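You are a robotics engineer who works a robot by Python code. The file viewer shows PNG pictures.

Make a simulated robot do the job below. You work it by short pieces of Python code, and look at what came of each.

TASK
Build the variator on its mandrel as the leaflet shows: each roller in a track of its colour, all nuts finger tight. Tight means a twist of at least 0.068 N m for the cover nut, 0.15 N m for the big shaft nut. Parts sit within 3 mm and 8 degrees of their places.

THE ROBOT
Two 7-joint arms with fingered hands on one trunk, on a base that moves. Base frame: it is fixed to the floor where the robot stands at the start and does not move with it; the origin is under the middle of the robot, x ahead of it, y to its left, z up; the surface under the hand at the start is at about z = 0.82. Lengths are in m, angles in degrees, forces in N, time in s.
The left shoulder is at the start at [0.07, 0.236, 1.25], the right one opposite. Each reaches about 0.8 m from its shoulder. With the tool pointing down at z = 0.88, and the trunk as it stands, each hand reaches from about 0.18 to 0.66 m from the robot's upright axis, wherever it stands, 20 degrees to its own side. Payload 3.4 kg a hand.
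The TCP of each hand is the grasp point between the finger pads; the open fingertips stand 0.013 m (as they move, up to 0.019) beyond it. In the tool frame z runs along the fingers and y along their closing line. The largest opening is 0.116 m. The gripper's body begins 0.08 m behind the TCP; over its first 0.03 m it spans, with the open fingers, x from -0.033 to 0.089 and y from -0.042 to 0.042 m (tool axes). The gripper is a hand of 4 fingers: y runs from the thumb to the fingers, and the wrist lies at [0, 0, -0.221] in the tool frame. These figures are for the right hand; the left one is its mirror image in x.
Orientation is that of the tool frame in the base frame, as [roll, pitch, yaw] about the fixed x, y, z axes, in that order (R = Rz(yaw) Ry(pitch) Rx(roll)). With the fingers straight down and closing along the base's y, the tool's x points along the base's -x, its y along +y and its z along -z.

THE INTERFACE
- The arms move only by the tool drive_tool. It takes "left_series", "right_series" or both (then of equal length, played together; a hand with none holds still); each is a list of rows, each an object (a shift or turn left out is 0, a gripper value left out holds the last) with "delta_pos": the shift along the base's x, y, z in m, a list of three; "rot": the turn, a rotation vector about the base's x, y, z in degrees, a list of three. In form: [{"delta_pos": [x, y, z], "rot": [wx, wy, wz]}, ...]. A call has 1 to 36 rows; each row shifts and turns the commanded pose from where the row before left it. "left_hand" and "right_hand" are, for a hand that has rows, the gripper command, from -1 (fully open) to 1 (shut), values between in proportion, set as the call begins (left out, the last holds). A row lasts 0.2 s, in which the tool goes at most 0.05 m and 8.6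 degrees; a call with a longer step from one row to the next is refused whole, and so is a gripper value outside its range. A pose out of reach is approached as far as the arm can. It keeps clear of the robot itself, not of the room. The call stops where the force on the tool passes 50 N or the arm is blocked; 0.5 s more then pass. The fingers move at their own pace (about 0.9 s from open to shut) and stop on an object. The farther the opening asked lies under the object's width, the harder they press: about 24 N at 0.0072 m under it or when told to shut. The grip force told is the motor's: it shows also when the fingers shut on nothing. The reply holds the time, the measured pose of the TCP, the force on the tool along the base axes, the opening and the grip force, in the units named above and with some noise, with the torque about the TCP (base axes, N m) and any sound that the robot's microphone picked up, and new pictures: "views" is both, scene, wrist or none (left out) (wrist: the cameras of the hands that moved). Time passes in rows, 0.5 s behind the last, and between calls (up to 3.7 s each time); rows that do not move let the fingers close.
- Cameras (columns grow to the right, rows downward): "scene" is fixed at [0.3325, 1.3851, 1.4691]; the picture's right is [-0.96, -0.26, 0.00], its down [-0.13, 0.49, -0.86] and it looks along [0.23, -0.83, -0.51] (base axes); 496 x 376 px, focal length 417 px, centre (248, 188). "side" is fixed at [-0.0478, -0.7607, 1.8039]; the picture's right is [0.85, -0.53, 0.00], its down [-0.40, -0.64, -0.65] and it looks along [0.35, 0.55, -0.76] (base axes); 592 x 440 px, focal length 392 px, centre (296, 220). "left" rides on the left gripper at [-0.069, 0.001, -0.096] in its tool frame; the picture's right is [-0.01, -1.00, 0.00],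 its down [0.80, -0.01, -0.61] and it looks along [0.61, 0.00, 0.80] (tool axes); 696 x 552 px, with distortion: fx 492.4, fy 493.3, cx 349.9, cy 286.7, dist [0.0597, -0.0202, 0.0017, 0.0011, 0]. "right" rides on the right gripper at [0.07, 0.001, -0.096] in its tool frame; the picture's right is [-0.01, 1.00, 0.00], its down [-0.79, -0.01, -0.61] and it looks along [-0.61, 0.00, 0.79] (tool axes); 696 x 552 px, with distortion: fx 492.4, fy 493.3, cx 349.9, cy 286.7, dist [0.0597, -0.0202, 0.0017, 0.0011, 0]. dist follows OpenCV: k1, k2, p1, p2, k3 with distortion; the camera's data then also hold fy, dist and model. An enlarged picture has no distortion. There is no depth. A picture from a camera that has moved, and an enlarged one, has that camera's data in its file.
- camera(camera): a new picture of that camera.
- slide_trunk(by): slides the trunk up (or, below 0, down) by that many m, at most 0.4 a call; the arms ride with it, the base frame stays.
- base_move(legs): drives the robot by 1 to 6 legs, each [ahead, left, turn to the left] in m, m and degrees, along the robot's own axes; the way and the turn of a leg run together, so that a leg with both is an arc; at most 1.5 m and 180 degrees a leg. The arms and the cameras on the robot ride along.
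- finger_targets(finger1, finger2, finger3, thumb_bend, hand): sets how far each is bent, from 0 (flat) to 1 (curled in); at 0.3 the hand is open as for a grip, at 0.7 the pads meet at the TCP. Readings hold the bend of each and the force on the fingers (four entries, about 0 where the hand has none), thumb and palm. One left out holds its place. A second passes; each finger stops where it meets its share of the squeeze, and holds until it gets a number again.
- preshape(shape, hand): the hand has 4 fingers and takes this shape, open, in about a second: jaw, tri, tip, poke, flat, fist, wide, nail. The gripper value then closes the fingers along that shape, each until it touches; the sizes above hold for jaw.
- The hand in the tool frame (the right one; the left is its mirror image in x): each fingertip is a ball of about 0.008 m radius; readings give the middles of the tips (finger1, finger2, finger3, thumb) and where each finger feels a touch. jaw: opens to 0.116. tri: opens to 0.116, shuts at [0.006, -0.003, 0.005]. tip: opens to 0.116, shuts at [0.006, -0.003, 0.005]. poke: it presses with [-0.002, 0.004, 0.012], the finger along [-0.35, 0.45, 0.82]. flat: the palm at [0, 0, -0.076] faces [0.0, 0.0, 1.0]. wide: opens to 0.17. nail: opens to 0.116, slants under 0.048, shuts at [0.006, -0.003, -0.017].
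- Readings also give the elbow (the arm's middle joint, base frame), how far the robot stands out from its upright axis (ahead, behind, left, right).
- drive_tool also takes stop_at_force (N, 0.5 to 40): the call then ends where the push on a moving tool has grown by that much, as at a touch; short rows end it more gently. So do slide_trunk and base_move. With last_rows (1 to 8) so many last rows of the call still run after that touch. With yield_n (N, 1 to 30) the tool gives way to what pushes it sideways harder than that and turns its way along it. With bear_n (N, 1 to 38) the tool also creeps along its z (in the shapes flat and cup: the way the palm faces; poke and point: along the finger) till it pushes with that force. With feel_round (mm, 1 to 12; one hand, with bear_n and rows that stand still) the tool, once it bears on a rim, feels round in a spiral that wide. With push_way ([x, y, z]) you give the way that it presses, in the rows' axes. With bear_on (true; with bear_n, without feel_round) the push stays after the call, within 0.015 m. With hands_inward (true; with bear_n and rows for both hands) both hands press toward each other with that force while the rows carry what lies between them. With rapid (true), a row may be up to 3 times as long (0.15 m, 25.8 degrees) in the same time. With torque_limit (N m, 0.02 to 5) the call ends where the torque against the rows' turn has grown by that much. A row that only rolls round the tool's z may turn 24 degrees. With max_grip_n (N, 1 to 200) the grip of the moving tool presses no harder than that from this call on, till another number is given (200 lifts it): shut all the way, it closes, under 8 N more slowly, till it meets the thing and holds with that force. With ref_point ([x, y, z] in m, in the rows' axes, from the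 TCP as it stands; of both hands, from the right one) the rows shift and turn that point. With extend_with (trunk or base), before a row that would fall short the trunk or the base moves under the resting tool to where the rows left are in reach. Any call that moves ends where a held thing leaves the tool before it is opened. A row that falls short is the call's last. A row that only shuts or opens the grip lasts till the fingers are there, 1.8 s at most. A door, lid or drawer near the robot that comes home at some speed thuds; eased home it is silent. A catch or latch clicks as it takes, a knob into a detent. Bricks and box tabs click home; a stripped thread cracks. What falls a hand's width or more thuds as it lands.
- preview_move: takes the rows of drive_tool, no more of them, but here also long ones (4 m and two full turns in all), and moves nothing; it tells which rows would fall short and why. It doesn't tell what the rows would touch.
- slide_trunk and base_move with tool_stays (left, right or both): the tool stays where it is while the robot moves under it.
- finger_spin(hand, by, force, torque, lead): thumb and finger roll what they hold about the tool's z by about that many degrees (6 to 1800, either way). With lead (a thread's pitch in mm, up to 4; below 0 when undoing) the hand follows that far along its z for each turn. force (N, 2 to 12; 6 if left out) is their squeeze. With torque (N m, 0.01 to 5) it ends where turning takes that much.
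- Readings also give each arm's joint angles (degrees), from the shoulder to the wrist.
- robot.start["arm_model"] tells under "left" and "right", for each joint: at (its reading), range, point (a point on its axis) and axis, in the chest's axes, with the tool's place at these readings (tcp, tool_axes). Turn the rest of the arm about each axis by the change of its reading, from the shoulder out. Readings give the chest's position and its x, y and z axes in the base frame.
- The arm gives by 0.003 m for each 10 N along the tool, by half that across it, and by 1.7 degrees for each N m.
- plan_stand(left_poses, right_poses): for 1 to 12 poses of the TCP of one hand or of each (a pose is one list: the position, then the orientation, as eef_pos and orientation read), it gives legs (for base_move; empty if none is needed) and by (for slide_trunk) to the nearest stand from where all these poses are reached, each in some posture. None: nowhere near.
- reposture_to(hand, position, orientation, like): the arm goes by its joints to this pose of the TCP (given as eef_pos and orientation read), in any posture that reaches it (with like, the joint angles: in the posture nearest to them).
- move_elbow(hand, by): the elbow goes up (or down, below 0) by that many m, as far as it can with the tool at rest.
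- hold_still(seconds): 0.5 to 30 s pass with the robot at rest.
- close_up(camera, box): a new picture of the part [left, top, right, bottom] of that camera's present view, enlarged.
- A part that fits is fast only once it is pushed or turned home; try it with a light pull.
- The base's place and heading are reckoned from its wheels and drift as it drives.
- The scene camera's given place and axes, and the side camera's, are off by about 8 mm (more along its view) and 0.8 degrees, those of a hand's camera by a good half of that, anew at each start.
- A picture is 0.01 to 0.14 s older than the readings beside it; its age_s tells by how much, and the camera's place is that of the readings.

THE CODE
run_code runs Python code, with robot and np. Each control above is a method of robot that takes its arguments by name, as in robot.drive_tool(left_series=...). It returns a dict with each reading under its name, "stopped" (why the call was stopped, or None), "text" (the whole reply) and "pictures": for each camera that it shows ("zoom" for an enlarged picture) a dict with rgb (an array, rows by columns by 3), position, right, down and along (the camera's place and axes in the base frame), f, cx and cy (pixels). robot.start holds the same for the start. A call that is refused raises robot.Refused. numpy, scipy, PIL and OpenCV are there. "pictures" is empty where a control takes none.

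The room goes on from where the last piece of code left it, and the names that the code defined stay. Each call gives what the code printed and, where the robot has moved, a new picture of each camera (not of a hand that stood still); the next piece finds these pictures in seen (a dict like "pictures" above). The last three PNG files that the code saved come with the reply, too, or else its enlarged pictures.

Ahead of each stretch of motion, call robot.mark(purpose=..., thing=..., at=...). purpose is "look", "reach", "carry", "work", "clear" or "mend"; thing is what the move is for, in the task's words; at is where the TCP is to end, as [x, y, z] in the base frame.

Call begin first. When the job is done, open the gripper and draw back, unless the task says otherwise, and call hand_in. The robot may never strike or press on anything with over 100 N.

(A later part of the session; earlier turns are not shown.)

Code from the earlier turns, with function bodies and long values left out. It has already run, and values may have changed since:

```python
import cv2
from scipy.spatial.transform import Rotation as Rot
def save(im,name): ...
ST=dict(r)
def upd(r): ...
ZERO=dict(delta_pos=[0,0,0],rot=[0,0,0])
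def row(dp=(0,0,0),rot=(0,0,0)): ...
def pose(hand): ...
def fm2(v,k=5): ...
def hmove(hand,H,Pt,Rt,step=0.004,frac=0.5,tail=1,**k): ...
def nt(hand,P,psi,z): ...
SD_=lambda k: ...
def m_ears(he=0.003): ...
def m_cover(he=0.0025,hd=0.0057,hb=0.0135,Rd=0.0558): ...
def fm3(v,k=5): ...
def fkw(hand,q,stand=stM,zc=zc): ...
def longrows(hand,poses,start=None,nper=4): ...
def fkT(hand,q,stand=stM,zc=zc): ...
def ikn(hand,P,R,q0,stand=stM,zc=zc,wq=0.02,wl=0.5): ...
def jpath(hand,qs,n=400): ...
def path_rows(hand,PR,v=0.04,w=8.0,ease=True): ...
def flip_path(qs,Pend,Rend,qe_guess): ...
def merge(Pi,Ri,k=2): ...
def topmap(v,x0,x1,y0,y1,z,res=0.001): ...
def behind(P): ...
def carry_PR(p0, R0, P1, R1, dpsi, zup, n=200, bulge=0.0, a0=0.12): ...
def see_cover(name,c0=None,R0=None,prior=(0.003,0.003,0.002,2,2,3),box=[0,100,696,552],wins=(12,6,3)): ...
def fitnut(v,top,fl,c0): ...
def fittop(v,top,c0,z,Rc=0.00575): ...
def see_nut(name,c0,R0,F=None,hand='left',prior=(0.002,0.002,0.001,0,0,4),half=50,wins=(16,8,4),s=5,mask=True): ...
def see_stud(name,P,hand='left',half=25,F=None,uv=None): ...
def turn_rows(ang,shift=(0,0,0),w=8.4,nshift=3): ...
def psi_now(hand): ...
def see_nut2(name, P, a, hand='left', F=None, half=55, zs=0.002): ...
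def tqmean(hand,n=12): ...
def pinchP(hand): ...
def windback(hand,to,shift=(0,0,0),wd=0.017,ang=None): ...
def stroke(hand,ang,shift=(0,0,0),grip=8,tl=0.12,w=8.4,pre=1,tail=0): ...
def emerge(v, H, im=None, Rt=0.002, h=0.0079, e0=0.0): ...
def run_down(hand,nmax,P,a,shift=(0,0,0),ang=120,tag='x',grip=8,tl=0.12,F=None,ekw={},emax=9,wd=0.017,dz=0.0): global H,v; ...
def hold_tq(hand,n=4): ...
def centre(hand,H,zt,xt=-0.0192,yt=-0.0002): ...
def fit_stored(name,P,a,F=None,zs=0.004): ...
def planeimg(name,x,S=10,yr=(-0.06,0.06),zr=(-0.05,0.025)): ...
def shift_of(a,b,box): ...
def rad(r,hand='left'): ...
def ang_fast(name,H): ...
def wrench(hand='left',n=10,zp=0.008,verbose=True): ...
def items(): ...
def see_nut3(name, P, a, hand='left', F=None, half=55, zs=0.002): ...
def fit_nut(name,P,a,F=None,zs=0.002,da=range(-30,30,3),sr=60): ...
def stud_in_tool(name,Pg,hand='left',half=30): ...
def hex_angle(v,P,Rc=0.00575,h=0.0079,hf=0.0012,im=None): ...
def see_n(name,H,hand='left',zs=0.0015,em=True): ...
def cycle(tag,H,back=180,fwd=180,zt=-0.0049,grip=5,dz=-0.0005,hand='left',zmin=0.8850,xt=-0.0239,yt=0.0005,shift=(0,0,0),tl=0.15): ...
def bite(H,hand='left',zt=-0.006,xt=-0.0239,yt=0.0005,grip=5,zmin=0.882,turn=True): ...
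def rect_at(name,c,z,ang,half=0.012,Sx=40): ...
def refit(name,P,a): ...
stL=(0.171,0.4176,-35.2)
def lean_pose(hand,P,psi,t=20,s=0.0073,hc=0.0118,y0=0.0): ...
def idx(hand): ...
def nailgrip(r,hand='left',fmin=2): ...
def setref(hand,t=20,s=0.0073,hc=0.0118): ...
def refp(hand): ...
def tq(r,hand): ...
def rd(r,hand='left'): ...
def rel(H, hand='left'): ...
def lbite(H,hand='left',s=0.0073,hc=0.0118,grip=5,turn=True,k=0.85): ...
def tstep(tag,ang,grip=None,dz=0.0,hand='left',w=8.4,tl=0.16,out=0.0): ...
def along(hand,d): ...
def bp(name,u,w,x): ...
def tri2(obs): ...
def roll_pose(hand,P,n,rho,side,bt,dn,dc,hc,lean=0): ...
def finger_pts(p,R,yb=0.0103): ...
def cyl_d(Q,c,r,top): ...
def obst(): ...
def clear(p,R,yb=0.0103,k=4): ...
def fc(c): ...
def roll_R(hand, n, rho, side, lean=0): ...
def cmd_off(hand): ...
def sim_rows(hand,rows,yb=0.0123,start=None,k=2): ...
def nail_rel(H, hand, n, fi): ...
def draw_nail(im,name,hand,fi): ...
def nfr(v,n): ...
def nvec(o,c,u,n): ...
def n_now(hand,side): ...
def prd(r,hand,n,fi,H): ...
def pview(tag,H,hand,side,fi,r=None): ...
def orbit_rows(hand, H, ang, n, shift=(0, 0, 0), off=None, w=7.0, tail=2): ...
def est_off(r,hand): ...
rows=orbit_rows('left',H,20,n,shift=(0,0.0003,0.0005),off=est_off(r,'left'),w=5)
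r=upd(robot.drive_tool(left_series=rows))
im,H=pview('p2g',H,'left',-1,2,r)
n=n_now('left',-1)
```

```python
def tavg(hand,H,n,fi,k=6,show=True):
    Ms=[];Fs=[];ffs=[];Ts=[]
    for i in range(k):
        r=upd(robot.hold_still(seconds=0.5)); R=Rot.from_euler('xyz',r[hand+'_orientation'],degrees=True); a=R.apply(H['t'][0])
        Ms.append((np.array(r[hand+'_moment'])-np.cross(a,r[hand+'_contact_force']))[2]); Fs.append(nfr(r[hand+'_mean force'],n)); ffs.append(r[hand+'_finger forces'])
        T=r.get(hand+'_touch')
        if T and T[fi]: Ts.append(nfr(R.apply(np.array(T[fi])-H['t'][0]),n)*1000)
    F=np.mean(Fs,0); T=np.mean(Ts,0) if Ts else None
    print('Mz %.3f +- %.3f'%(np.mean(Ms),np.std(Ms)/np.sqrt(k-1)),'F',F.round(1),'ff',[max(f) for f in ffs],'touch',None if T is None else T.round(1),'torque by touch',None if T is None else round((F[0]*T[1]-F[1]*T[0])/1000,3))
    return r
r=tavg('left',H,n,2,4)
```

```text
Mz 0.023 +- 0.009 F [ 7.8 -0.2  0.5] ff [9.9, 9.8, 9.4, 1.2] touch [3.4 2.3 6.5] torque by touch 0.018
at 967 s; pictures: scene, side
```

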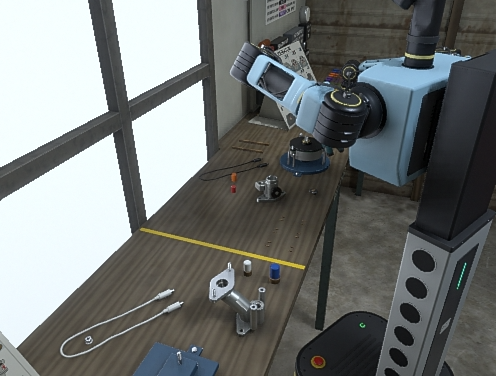

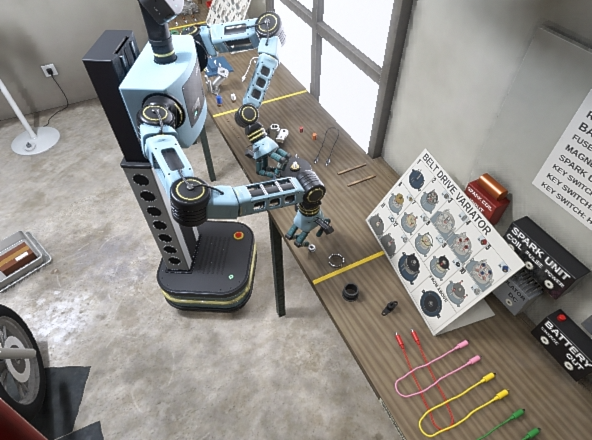

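```python
print(ST['left_touch'],ST['left_fingertips'])
def nut_P(H,hand): 
    p,R=pose(hand); return p+R.apply(H['t'][0])
Pn=nut_P(H,'left'); print(Pn)
bt=[0.019,-0.0145,-0.0180]
def swing_rows(hand,Pn,n0,n1,rho0,rho1,lean0,lean1,side,bt,dn=0.0165,dc=0.0068,hc=0.0085,dn1=0.0150,off=0,w=7.5):
    N=int(np.ceil(np.sqrt((n1-n0)**2+(rho1-rho0)**2+(lean1-lean0)**2)/w)); p,R=pose(hand); p=p+off; rows=[]
    poses=[roll_pose(hand,Pn,n0,rho0,side,bt,dn,dc,hc,lean0)]
    for i in range(1,N+1):
        t=i/N; poses.append(roll_pose(hand,Pn,n0+(n1-n0)*t,rho0+(rho1-rho0)*t,side,bt,dn if i<N else dn1,dc,hc,lean0+(lean1-lean0)*t))
    for q,Q in poses:
        rows.append(row(q-p,np.degrees((Q*R.inv()).as_rotvec()))); p,R=q,Q
    return rows,p
for rho,lean in ((48,-15),(48,-20),(50,-22)):
    rows,pe=swing_rows('left',Pn,n,177.5,42,rho,-15,lean,-1,bt,hc=0.0078,off=est_off(r,'left'))
    print(rho,lean,robot.preview_move(left_series=rows)['text'][:150]); 
    e,q=ikn('left',pe,roll_R('left',177.5,rho,-1,lean),[90,-20,-108,84,-119,102,-23],stand=stL,zc=1.164); print(e,q.round(0))
    for nn in (177,150,125):
        print('   ',nn,fc(clear(*roll_pose('left',Pn,nn,rho,-1,bt,0.013,0.0068,0.0078,lean),0.0145,3)))
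```

```text
[None, None, [0.0142, -0.0098, -0.0111], None] [[-0.0185, 0.0142, -0.0172], [0.019, 0.0142, -0.0179], [0.0197, -0.0113, -0.019], [-0.0197, -0.0131, -0.0176]]
[0.4227 0.1068 0.892 ]
48 -15 every row is in reach
left fingertips at the last pose, as now bent (base frame): [[0.425, 0.081, 0.927], [0.427, 0.118, 0.917], [0.408, 0.114, 0.9], 
0.02534490134692907 [  82.  -20. -106.   88. -136.  109.  -32.]
    177 0.8 nut173 x19 s-1 k0.0 | 2.9 stud173 x19 s-1 k0.0 | 3.2 ear173 x19 s-1 k0.0
    150 -0.5 nut173 x19 s-1 k0.0 | 1.5 stud173 x19 s-1 k0.0 | 2.6 ear173 x19 s-1 k0.0
    125 -1.3 nut173 x19 s-1 k0.0 | 0.7 stud173 x19 s-1 k0.0 | 2.3 ear173 x19 s-1 k0.0
48 -20 every row is in reach
left fingertips at the last pose, as now bent (base frame): [[0.426, 0.084, 0.929], [0.427, 0.12, 0.917], [0.408, 0.115, 0.9], [
0.010961514613244178 [  87.  -20. -110.   92. -132.  105.  -24.]
    177 0.8 nut173 x19 s-1 k0.0 | 2.9 stud173 x19 s-1 k0.0 | 3.2 ear173 x19 s-1 k0.0
    150 -0.5 nut173 x19 s-1 k0.0 | 1.5 stud173 x19 s-1 k0.0 | 2.6 ear173 x19 s-1 k0.0
    125 -1.3 nut173 x19 s-1 k0.0 | 0.7 stud173 x19 s-1 k0.0 | 2.3 ear173 x19 s-1 k0.0
50 -22 every row is in reach
left fingertips at the last pose, as now bent (base frame): [[0.425, 0.086, 0.931], [0.427, 0.121, 0.917], [0.408, 0.115, 0.9], 
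0.015522532819158339 [  85.  -20. -109.   92. -137.  108.  -23.]
    177 0.8 nut173 x19 s-1 k0.0 | 2.9 stud173 x19 s-1 k0.0 | 3.2 ear173 x19 s-1 k0.0
    150 -0.5 nut173 x19 s-1 k0.0 | 1.5 stud173 x19 s-1 k0.0 | 2.6 ear173 x19 s-1 k0.0
    125 -1.3 nut173 x19 s-1 k0.0 | 0.7 stud173 x19 s-1 k0.0 | 2.3 ear173 x19 s-1 k0.0
at 967 s; pictures: scene, side
```

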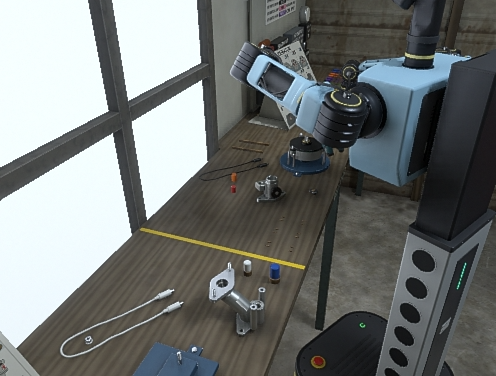

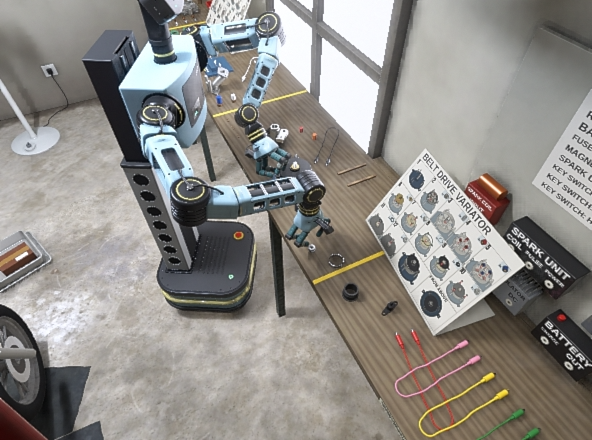

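```python
r=upd(robot.hold_still(seconds=0.5)); print(r['text'].split('right_eef')[0])
im,H=pview('p2h',H,'left',-1,2,r); save(cv2.resize(im,None,fx=1.4,fy=1.4),'a.png')
save(robot.camera(camera='left')['pictures']['left']['rgb'],'b.png')
```

```text
t: 968.0
left_eef_pos: [0.4165, 0.0909, 0.9035]
left_orientation: [138.2, 15.5, 27.8]
left_contact_force: [1.5, 2.1, 3.9]
left_mean force: [0.98, 1.76, 4.03]
left_moment: [0.11, -0.03, -0.03]
left_width: 0.0117
left_gripper_force: 0.0
left_shape: nail
left_bend: [0.71, 0.71, 0.72, 0.48]
left_finger forces: [0.1, 0.1, 0.8, 0.1, 0.0, 0.1]
left_fingertips: [[-0.0185, 0.0142, -0.0172], [0.019, 0.0142, -0.0179], [0.0191, -0.0129, -0.0196], [-0.0197, -0.0131, -0.0176]]
left_touch: [-, -, [0.0143, -0.0101, -0.01], -]
left_joint angles: [104.7, 4.2, -119.0, 118.6, -143.5, 52.5, -58.9]
left_elbow: [0.5833, 0.4161, 1.2188]

track6 [0.4193 0.109  0.8898] ang 12.3 lean(x,y) 0.0 0.0 inl 57/70 med 0.45
in tool [ 13.3 -17.1  -2.6]
nut [0.4195 0.109  0.8896] a 13.0 (q 2.5) lead -14.8 in tool [ 13.4 -17.2  -2.4] e None
   ball [ 8.2  9.7 13.6] nail [array([ 1.2,  3. , 10. ]), array([1.2, 8.3, 8.6]), array([ 1.2, 13.6,  7.1])] flat lag -14.8
t 968.0 [0.4165, 0.0909, 0.9035] n 117.8 F(out,cw,up) [1.1 1.7 4. ] inst [1.2 2.3 3.9] Mz -0.009 ff [0.1, 0.1, 0.8, 0.1, 0.0, 0.1] gf 0.0 
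   tip [ 19.1 -12.9 -19.6] touch-tip [-4.8  2.8  9.6] touch on nut [-0.2  3.6  9.8] others []
at 968 s; pictures: scene, side, a.png, b.png
```

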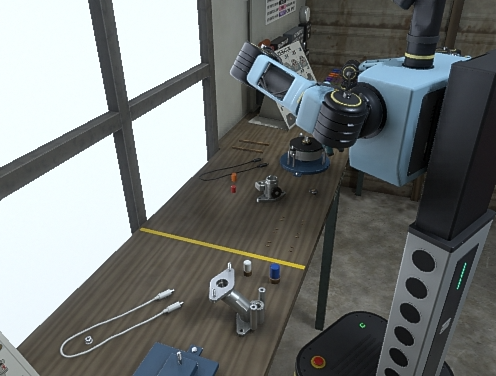

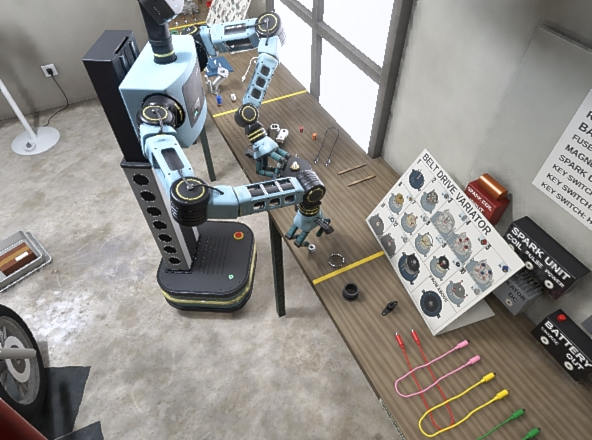

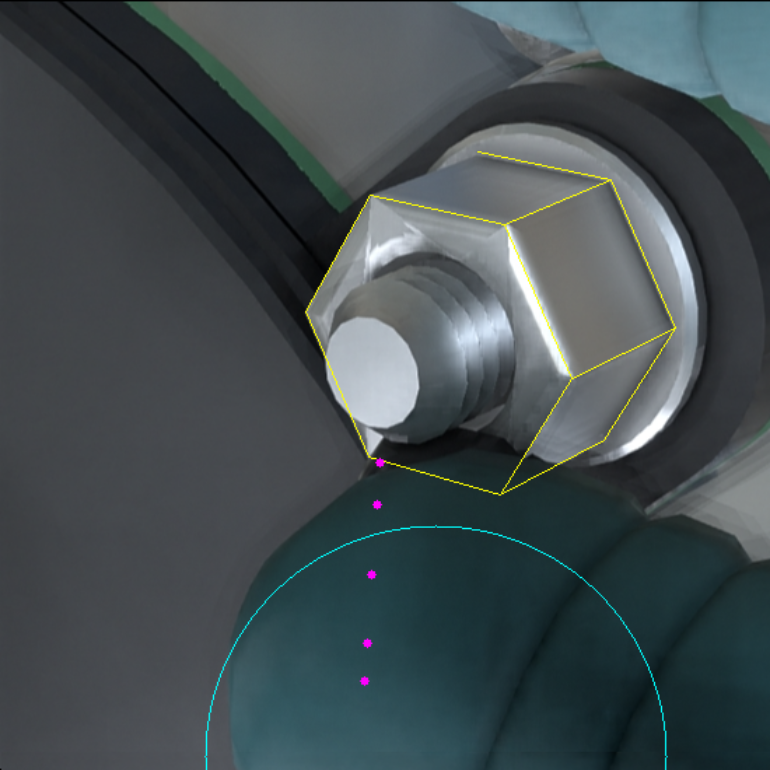

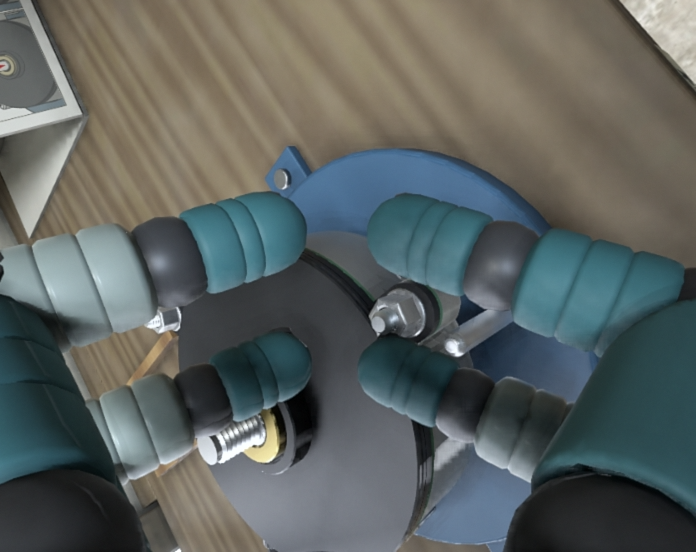

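```python
NA={('left',2):np.array([0.0132,-0.0129,-0.0091])}
def nail_pose(hand,Pn,n,rho,lean,o,c,u,side=-1,fi=2):
    R=roll_R(hand,n,rho,side,lean); return np.array(Pn)+nvec(o,c,u,n)-R.apply(NA[hand,fi]),R
def nail_rows(hand,Pn,wps,off=0,w=7.5,v=0.008,side=-1,fi=2):
    # wps: (n,rho,lean,out,cw,up); the first is reached in one row
    p,R=pose(hand); p=p+off; rows=[]; L=[np.array(wps[0],float)]
    for a,b in zip(wps[:-1],wps[1:]):
        a=np.array(a,float); b=np.array(b,float); N=max(1,int(np.ceil(max(np.linalg.norm((b-a)[:3])/w,np.linalg.norm((b-a)[3:])/v))))
        L+=[a+(b-a)*(i+1)/N for i in range(N)]
    for l in L:
        q,Q=nail_pose(hand,Pn,*l,side=side,fi=fi); rows.append(row(q-p,np.degrees((Q*R.inv()).as_rotvec()))); p,R=q,Q
    return rows,p
def nail_now(H,hand,n,fi=2): return nfr(H['R'].apply(NA[hand,fi]-H['t'][0]),n)
Pn=np.array([0.4219,0.1089,0.8908])
print((nfr(pose('left')[0]+pose('left')[1].apply(NA['left',2])-Pn,n)*1000).round(1))
rows,pe=nail_rows('left',Pn,[(n,42,-15,0.006,0.003,0.012),(n+12,44,-12,0.011,0.002,0.009),(163,48,-5,0.0085,0.0003,0.0035)],off=est_off(r,'left'))
sim_rows('left',rows,0.0142); print(robot.preview_move(left_series=rows)['text'][:100])
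robot.mark(purpose='reach',thing='small flange nut 2',at=[float(x) for x in pe])
r=upd(robot.drive_tool(left_series=rows+[ZERO,ZERO])); H['P']=Pn.copy()
im,H=pview('p2i',H,'left',-1,2,r); n=n_now('left',-1); print('nail end',(nail_now(H,'left',n)*1000).round(1),ST['left_joint angles']); save(cv2.resize(im,None,fx=1.4,fy=1.4),'a.png')
```

```text
[2.3 0.  7.7]
   0 [0.4184 0.0967 0.9091] 6.1 stud173 x19 s-1 k0.0 | 6.9 nut173 x19 s-1 k0.0
   1 [0.4178 0.0981 0.9075] 7.5 nut173 x19 s-1 k0.0 | 7.6 stud173 x19 s-1 k0.0
   2 [0.417  0.0993 0.9059] 8.6 nut173 x19 s-1 k0.0 | 9.4 stud173 x19 s-1 k0.0
   3 [0.4182 0.0982 0.9047] 7.8 nut173 x19 s-1 k0.0 | 8.9 stud173 x19 s-1 k0.0
   4 [0.4197 0.0972 0.9036] 7.0 nut173 x19 s-1 k0.0 | 8.4 stud173 x19 s-1 k0.0
   5 [0.4213 0.0965 0.9024] 6.2 nut173 x19 s-1 k0.0 | 7.8 ear173 x19 s-1 k0.0
   6 [0.423  0.0959 0.9012] 5.5 nut173 x19 s-1 k0.0 | 6.8 ear173 x19 s-1 k0.0
   7 [0.4249 0.0956 0.9   ] 4.8 nut173 x19 s-1 k0.0 | 5.7 ear173 x19 s-1 k0.0
every row is in reach
left fingertips at the last pose, as now bent (base frame): [[0.416, 0.079, 0.
track6 [0.4212 0.1087 0.8905] ang 13.1 lean(x,y) 0.0 0.0 inl 66/82 med 0.47
in tool [12.5 -8.9 -2.7]
nut [0.4212 0.1087 0.8905] a 13.0 (q 2.2) lead 0.1 in tool [12.5 -8.9 -2.7] e None
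   ball [14.2  7.1  5. ] nail [array([6.6, 1.3, 1.1]), array([6.6, 6.7, 0.7]), array([ 6.6, 12.2,  0.2])] flat lag 0.1
t 970.2 [0.4254, 0.0948, 0.8966] n 162.9 F(out,cw,up) [-0.6 -0.2  0.1] inst [ 0.4 -0.4 -0.5] Mz -0.028 ff [0.0, 0.0, 0.1, 0.0, 0.0, 0.0] gf 0.1 
   tip [ 19.2 -14.2 -17. ] touch-tip None touch on nut None others None
nail end [7.4 0.8 1.3] [95.8, -23.5, -113.7, 91.9, -122.3, 96.3, -40.0]
at 970 s; pictures: scene, left, side, a.png
```

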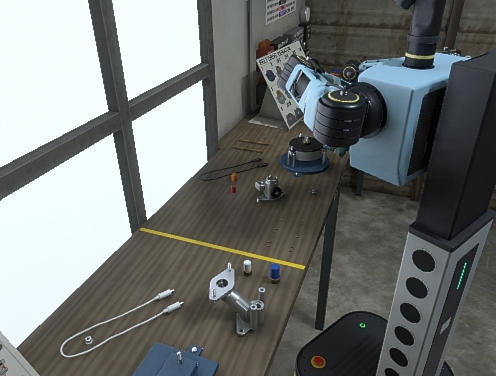

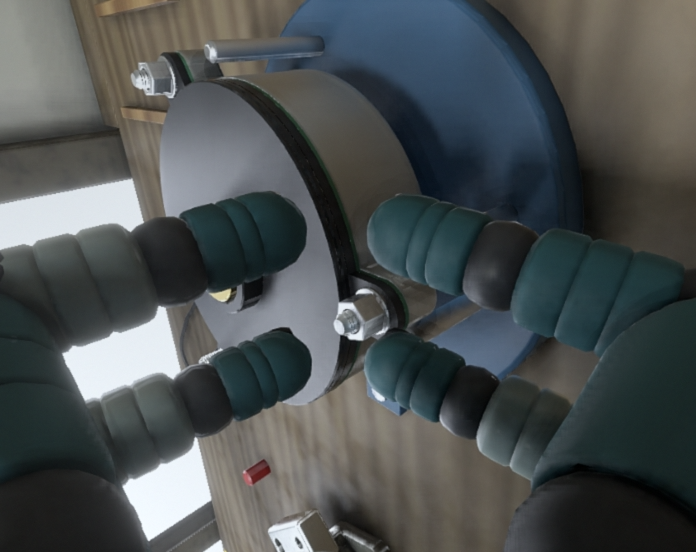

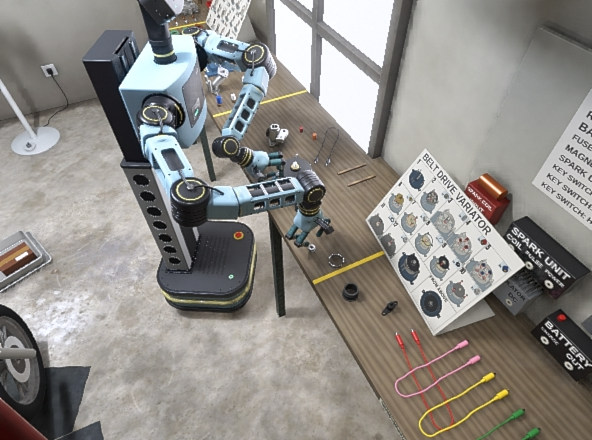

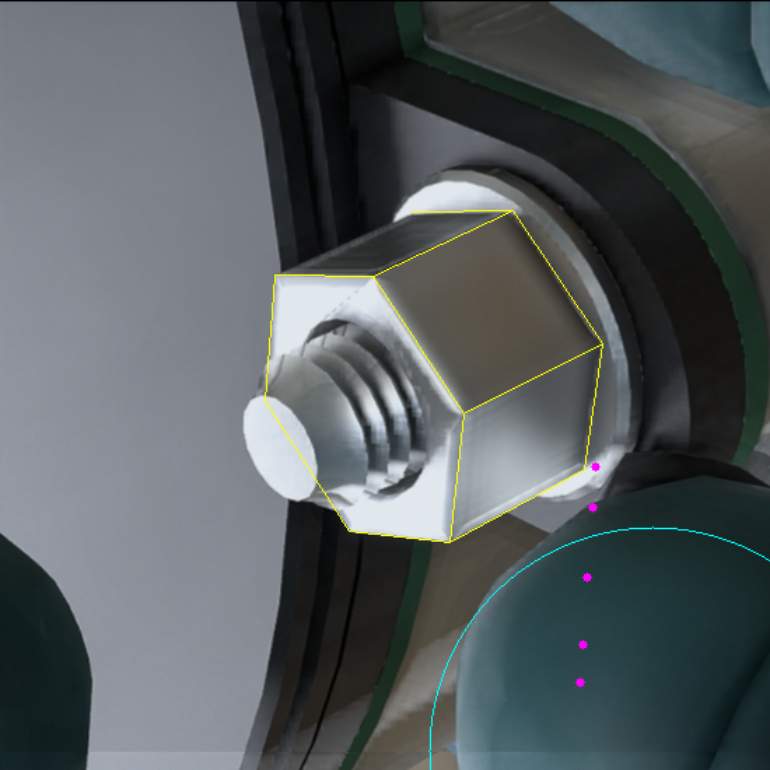

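```python
robot.mark(purpose='work',thing='small flange nut 2',at=[0.4285,0.094,0.898])
r=upd(robot.drive_tool(left_series=[row(nvec(-0.0005,-0.0003,0.0018,n)),row(nvec(-0.0018,0,0,n)),row(nvec(-0.002,0,-0.0005,n)),ZERO,ZERO]))
im,H=pview('p2j',H,'left',-1,2,r); n=n_now('left',-1); print('nail end',(nail_now(H,'left',n)*1000).round(1),ST['left_joint angles']); save(cv2.resize(im,None,fx=1.4,fy=1.4),'a.png')
```

```text
track6 [0.4218 0.1092 0.891 ] ang 12.9 lean(x,y) 0.0 0.0 inl 63/77 med 0.50
in tool [ 13.6 -11.3  -3.3]
nut [0.4218 0.1092 0.891 ] a 13.5 (q 2.1) lead 0.7 in tool [ 13.6 -11.3  -3.3] e None
   ball [13.2  4.8  6.4] nail [array([ 5.6, -1. ,  2.5]), array([5.6, 4.4, 2. ]), array([5.7, 9.9, 1.5])] flat lag 0.7
t 971.6 [0.427, 0.0933, 0.8982] n 162.8 F(out,cw,up) [3.2 0.3 0.3] inst [ 3.8  0.5 -0.1] Mz -0.005 ff [0.0, 0.0, 3.6, 0.0, 0.0, 0.0] gf 0.0 
   tip [ 17.9 -15.1 -17.7] touch-tip [-2.  4.  9.] touch on nut [3.9 2.6 3.5] others []
nail end [ 5.4 -0.2  2.7] [96.0, -23.1, -113.6, 91.8, -122.3, 95.9, -40.4]
at 972 s; pictures: scene, side, a.png
```

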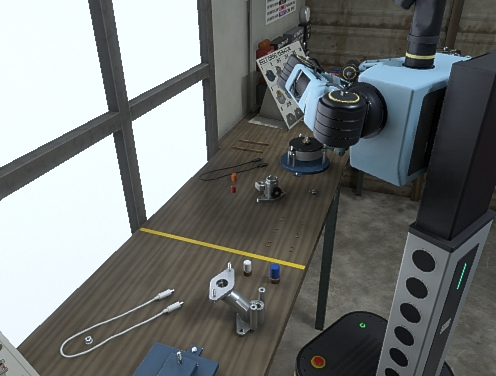

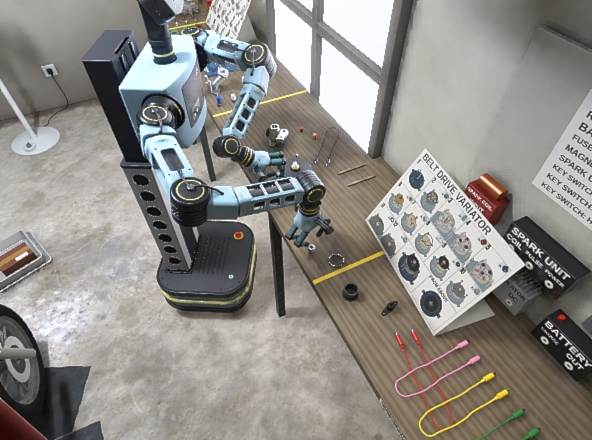

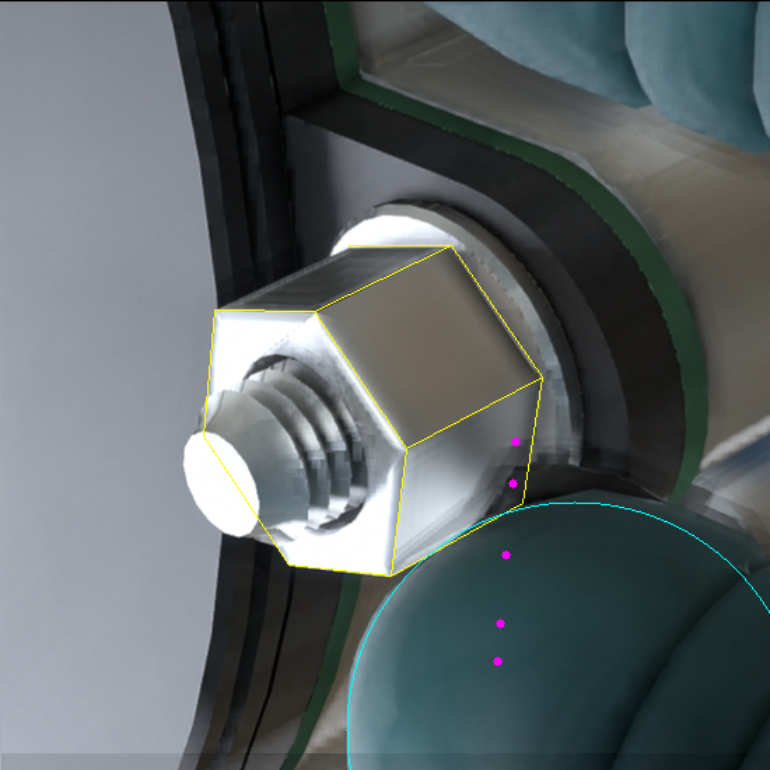

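```python
def pstep(tag,ang,shift,hand='left',side=-1,fi=2,w=4,**k):
    global H,n,r
    rows=orbit_rows(hand,H,ang,n,shift=np.array(shift)/1000,off=est_off(r,hand),w=w)
    r=upd(robot.drive_tool(**{hand+'_series':rows},**k)); H['P']=nut_P(H,hand)*0+H['P']
    im,H=pview(tag,H,hand,side,fi,r); n=n_now(hand,side); print('   nail end',(nail_now(H,hand,n,fi)*1000).round(1),ST[hand+'_joint angles'],'w',ST[hand+'_width']); return im
im=pstep('p2k',8,(-2.5,0,-2)); save(cv2.resize(im,None,fx=1.4,fy=1.4),'a.png')
```

```text
track6 [0.4213 0.1082 0.8901] ang 5.0 lean(x,y) 0.0 0.0 inl 61/70 med 0.51
in tool [ 13.2 -10.9  -5. ]
nut [0.4213 0.1082 0.89  ] a 6.5 (q 2.1) lead 1.3 in tool [ 13.2 -10.9  -5. ] e None
   ball [12.2  5.1  5.1] nail [array([ 4.6, -0.7,  1.1]), array([4.7, 4.8, 0.6]), array([ 4.7, 10.2,  0.2])] flat lag 1.3
t 972.8 [0.4244, 0.0918, 0.8962] n 155.2 F(out,cw,up) [ 7.1 -0.3  1. ] inst [ 6.3 -1.2  1.3] Mz -0.024 ff [0.0, 0.0, 0.0, 0.1, 0.0, 0.1] gf 0.1 
   tip [ 17.9 -15.1 -17.7] touch-tip None touch on nut None others None
   nail end [4.4 0.1 1.3] [97.9, -20.2, -114.6, 97.3, -125.3, 91.3, -43.1] w 0.0119
at 973 s; pictures: scene, left, side, a.png
```

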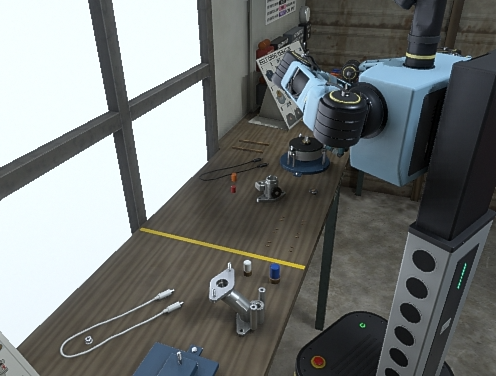

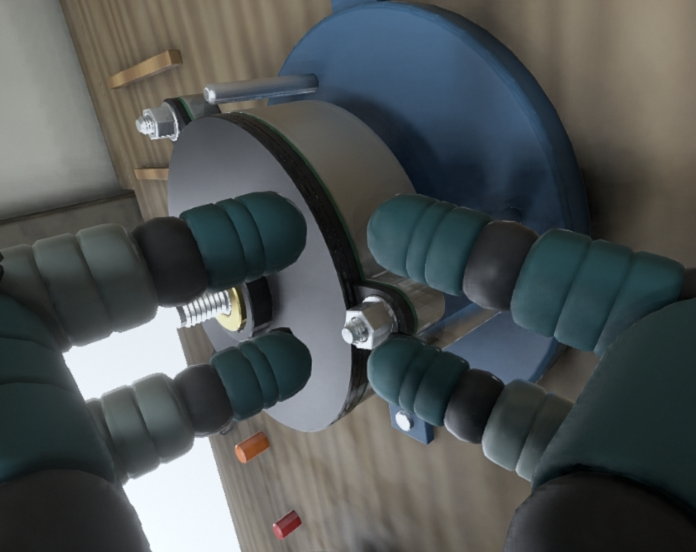

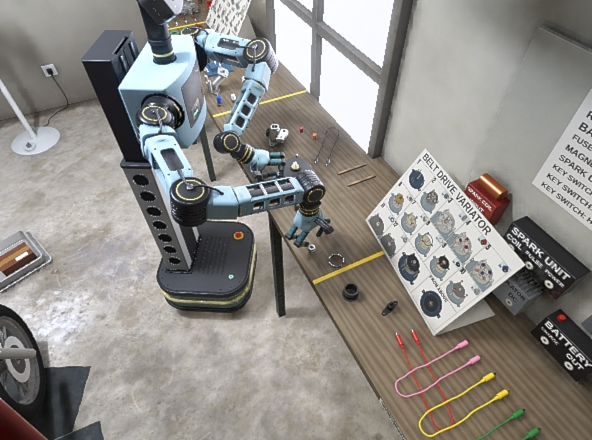

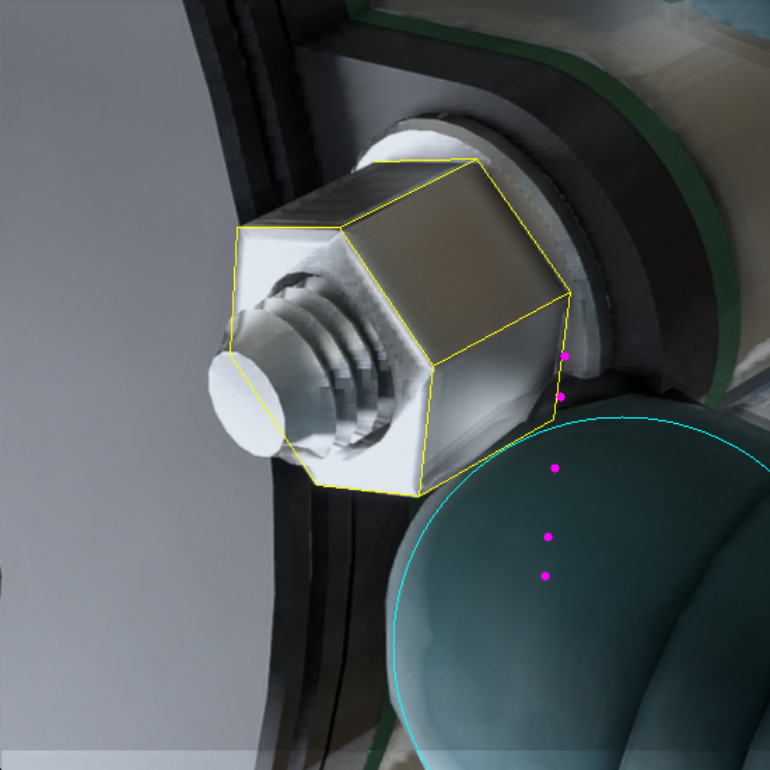

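```python
im=pstep('p2l',25,(-0.5,0,-0.7),w=5); save(cv2.resize(im,None,fx=1.4,fy=1.4),'a.png')
```

```text
track6 [0.4214 0.1093 0.8904] ang -0.9 lean(x,y) 0.0 0.0 inl 61/73 med 0.52
in tool [ 10.  -11.8  -6.2]
nut [0.4216 0.1093 0.8902] a 3.5 (q 2.3) lead 23.2 in tool [ 10.3 -11.8  -5.9] e None
   ball [10.5  9.1  6.2] nail [array([2.9, 3.3, 2.3]), array([2.9, 8.7, 1.8]), array([ 2.9, 14.2,  1.3])] flat lag 23.2
t 974.9 [0.4216, 0.0937, 0.8956] n 130.3 F(out,cw,up) [5.9 4.6 0.5] inst [6.4 9.2 1.6] Mz 0.061 ff [0.0, 0.1, 1.3, 0.0, 0.0, 0.0] gf 0.0 
   tip [ 18.8 -13.7 -18.4] touch-tip [-3.2  0.   8.5] touch on nut [4.2 5.4 0.8] others []
   nail end [3.1 3.1 1.1] [103.1, -9.9, -118.7, 112.6, -138.6, 74.8, -52.2] w 0.0119
at 976 s; pictures: scene, left, side, a.png
```

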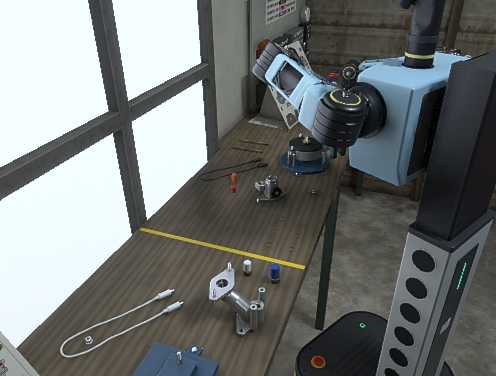

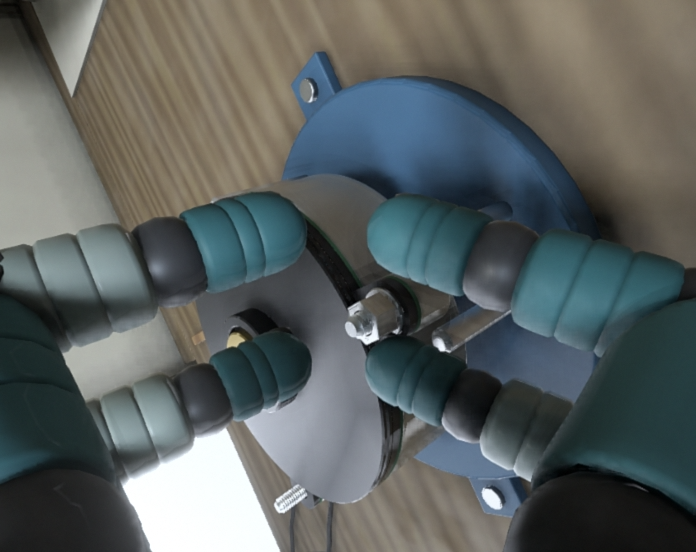

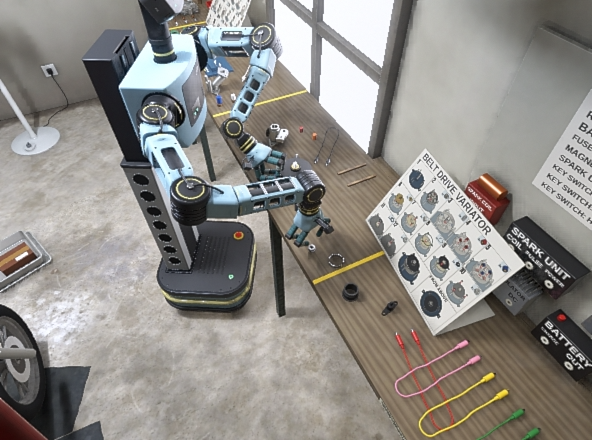

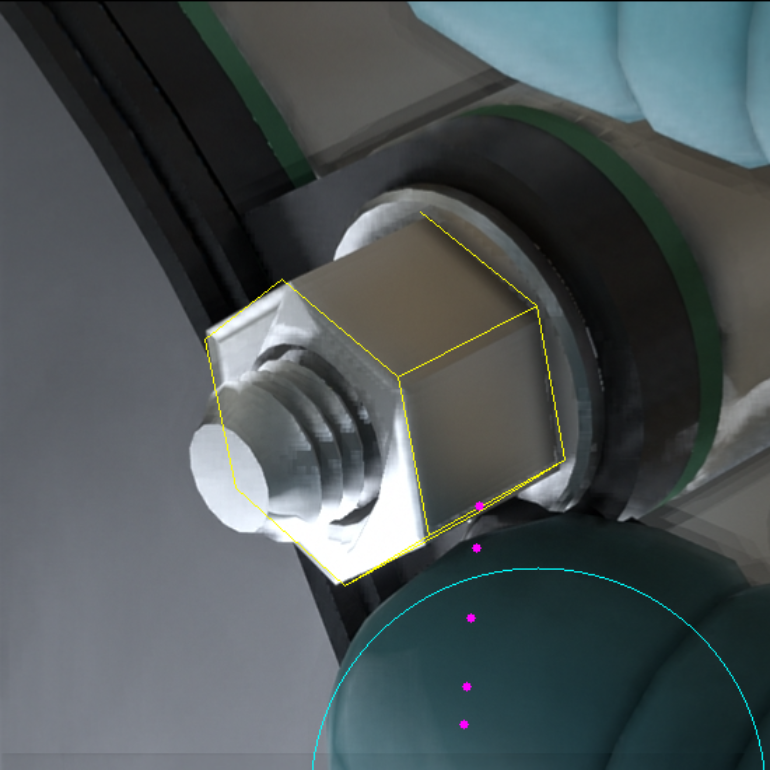

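```python
off=cmd_off('left'); print('cmd off',(nfr(off,n)*1000).round(1),'est',(nfr(est_off(r,'left'),n)*1000).round(1))
Pn=np.array([0.4215,0.1088,0.8905])
rows,pe=nail_rows('left',Pn,[(n,48,-5,0.007,0.005,0.0035),(n+8,48,-5,0.0085,0.002,0.0035),(154,48,-5,0.0075,-0.001,0.0035)],off=off)
print(robot.preview_move(left_series=rows)['text'][:100])
robot.mark(purpose='reach',thing='small flange nut 2',at=[float(x) for x in pe])
r=upd(robot.drive_tool(left_series=rows+[ZERO,ZERO])); print(pe.round(4))
im,H=pview('p2m',H,'left',-1,2,r); n=n_now('left',-1); print('nail end',(nail_now(H,'left',n)*1000).round(1),ST['left_joint angles']); save(cv2.resize(im,None,fx=1.4,fy=1.4),'a.png')
```

```text
cmd off [-2.9 -4.1 -1.8] est [-1.4 -0.7 -0.6]
every row is in reach
left fingertips at the last pose, as now bent (base frame): [[0.412, 0.079, 0.
[0.4225 0.0929 0.8986]
track6 [0.4216 0.1085 0.8899] ang -1.2 lean(x,y) 0.0 0.0 inl 75/82 med 0.49
in tool [ 13.9 -11.5  -0.4]
nut [0.4216 0.1085 0.8899] a 0.0 (q 2.0) lead -3.5 in tool [ 13.9 -11.5  -0.4] e None
   ball [14.6  5.9  8.3] nail [array([6.9, 0.1, 4.4]), array([6.9, 5.6, 4. ]), array([ 7. , 11. ,  3.5])] flat lag -3.5
t 982.3 [0.4215, 0.093, 0.8991] n 153.5 F(out,cw,up) [-0.3  0.  -0.1] inst [-0.4 -0.4  0.3] Mz 0.022 ff [0.1, 0.0, 0.0, 0.0, 0.1, 0.0] gf 0.1 
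   tip [ 19.1 -14.6 -17.1] touch-tip None touch on nut None others None
nail end [ 7.4 -0.3  4.8] [98.0, -19.9, -114.3, 99.1, -126.6, 91.7, -43.0]
at 982 s; pictures: scene, left, side, a.png
```

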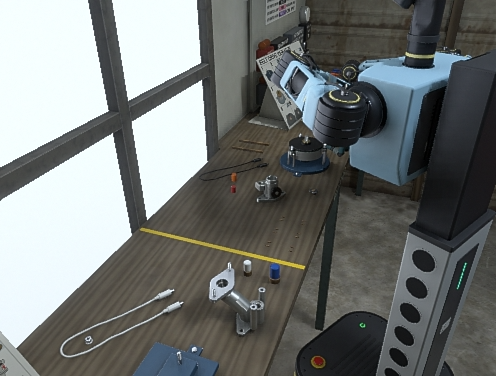

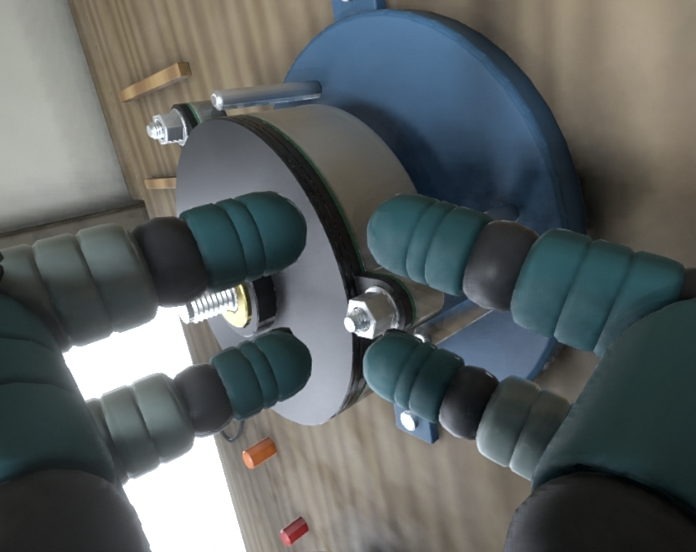

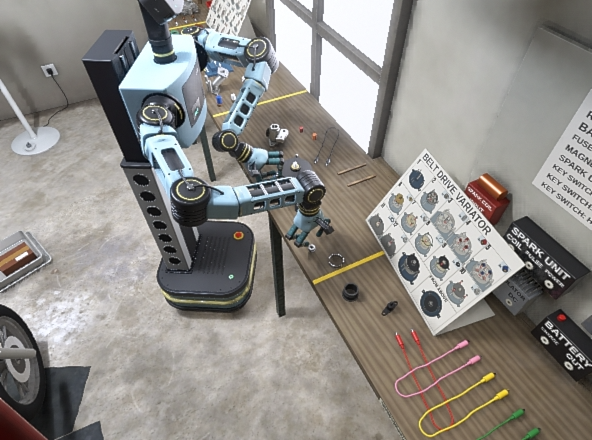

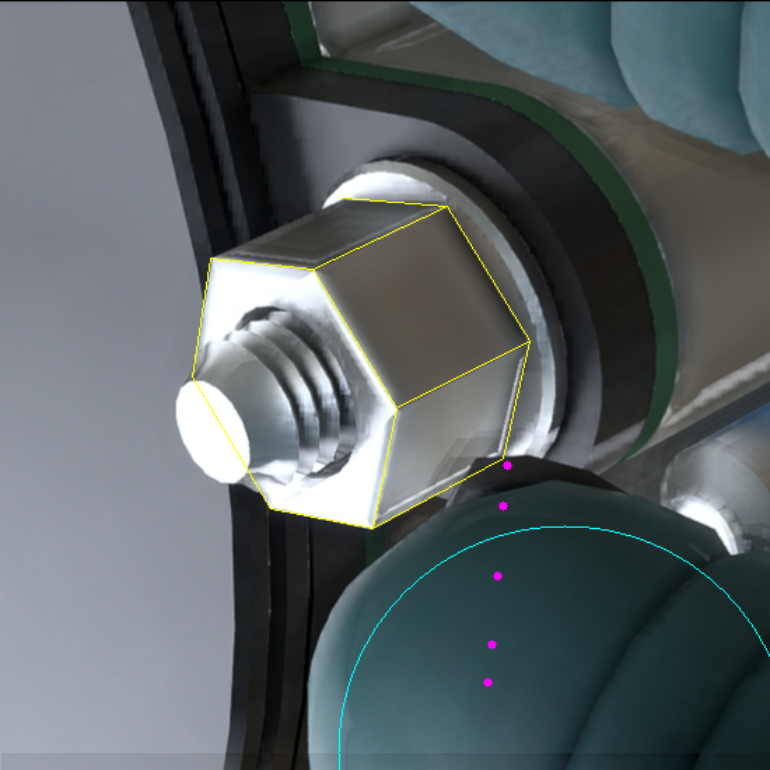

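```python
robot.mark(purpose='work',thing='small flange nut 2',at=[0.4255,0.091,0.896])
im=pstep('p2n',4,(-4.8,-1.0,-3.5),w=2); save(cv2.resize(im,None,fx=1.4,fy=1.4),'a.png')
```

```text
track6 [0.4211 0.1088 0.8907] ang -0.4 lean(x,y) 0.0 0.0 inl 62/73 med 0.52
in tool [ 14.7 -10.7  -4.3]
nut [0.4211 0.1088 0.8907] a 59.5 (q 2.1) lead -0.2 in tool [ 14.7 -10.7  -4.3] e None
   ball [13.2  5.7  5.8] nail [array([ 5.6, -0.1,  1.9]), array([5.6, 5.3, 1.4]), array([ 5.6, 10.8,  0.9])] flat lag -0.2
t 983.1 [0.4217, 0.0908, 0.8973] n 149.7 F(out,cw,up) [ 4.3 -0.1  0.5] inst [ 3.  -0.2  0.3] Mz 0.005 ff [0.1, 0.1, 0.0, 0.1, 0.0, 0.1] gf 0.0 
   tip [ 19.9 -14.9 -18.3] touch-tip None touch on nut None others None
   nail end [ 5.  -1.4  1.7] [98.7, -18.5, -115.3, 100.9, -128.5, 88.7, -44.7] w 0.0116
at 983 s; pictures: scene, left, side, a.png
```

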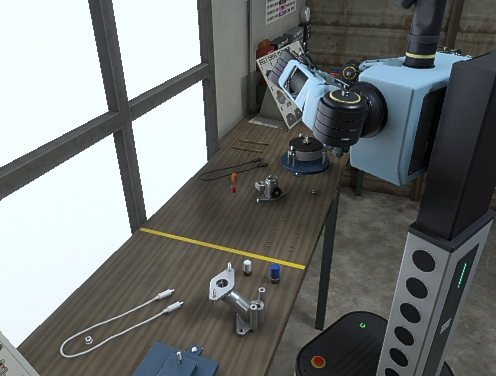

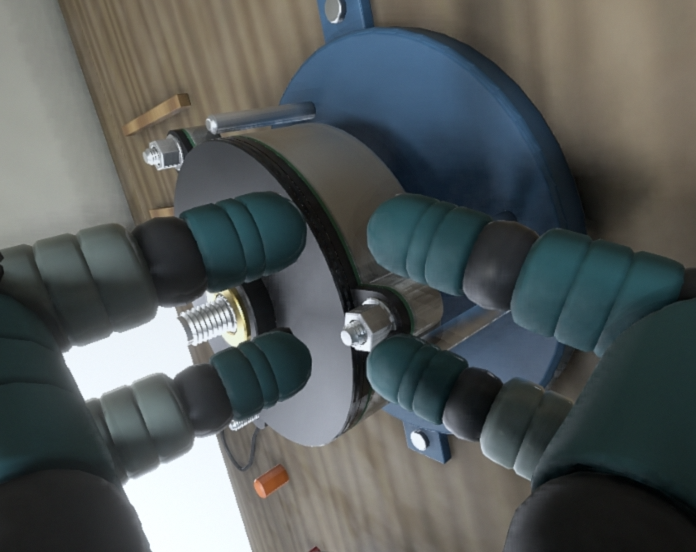

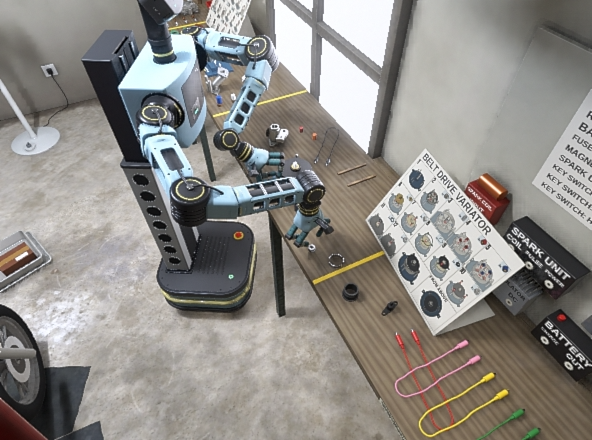

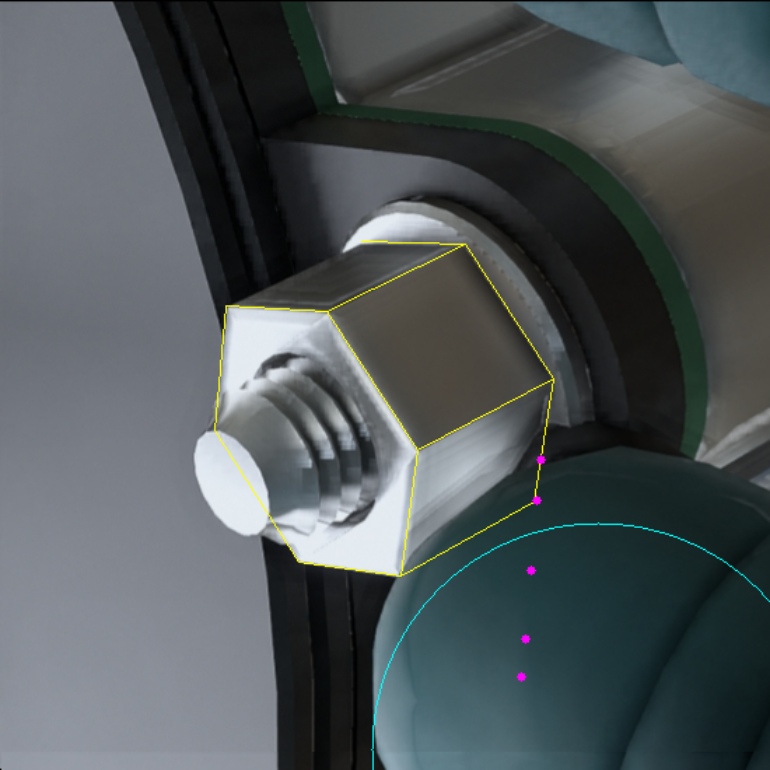

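```python
im=pstep('p2o',3,(-4.5,0,-1.2),w=1.5); save(cv2.resize(im,None,fx=1.4,fy=1.4),'a.png')
```

```text
track6 [0.421  0.1084 0.8909] ang 55.2 lean(x,y) 0.0 0.0 inl 63/69 med 0.38
in tool [ 14.3 -11.5  -6.4]
nut [0.4211 0.1084 0.8909] a 55.0 (q 2.0) lead -1.8 in tool [ 14.3 -11.6  -6.4] e None
   ball [12.4  6.1  5.3] nail [array([4.8, 0.2, 1.4]), array([4.8, 5.7, 0.9]), array([ 4.8, 11.2,  0.5])] flat lag -1.8
t 984.2 [0.423, 0.0898, 0.8963] n 146.8 F(out,cw,up) [11.3 -0.7  2.1] inst [ 9.7 -0.7  0.8] Mz 0.006 ff [0.0, 0.0, 3.1, 0.0, 0.1, 0.1] gf 0.0 
   tip [ 19.9 -15.5 -19.5] touch-tip [-3.3  2.   9.3] touch on nut [4.1 2.4 0.9] others []
   nail end [ 2.9 -1.   0.9] [99.3, -17.1, -115.8, 102.4, -129.8, 86.1, -46.1] w 0.0129
at 985 s; pictures: scene, side, a.png
```

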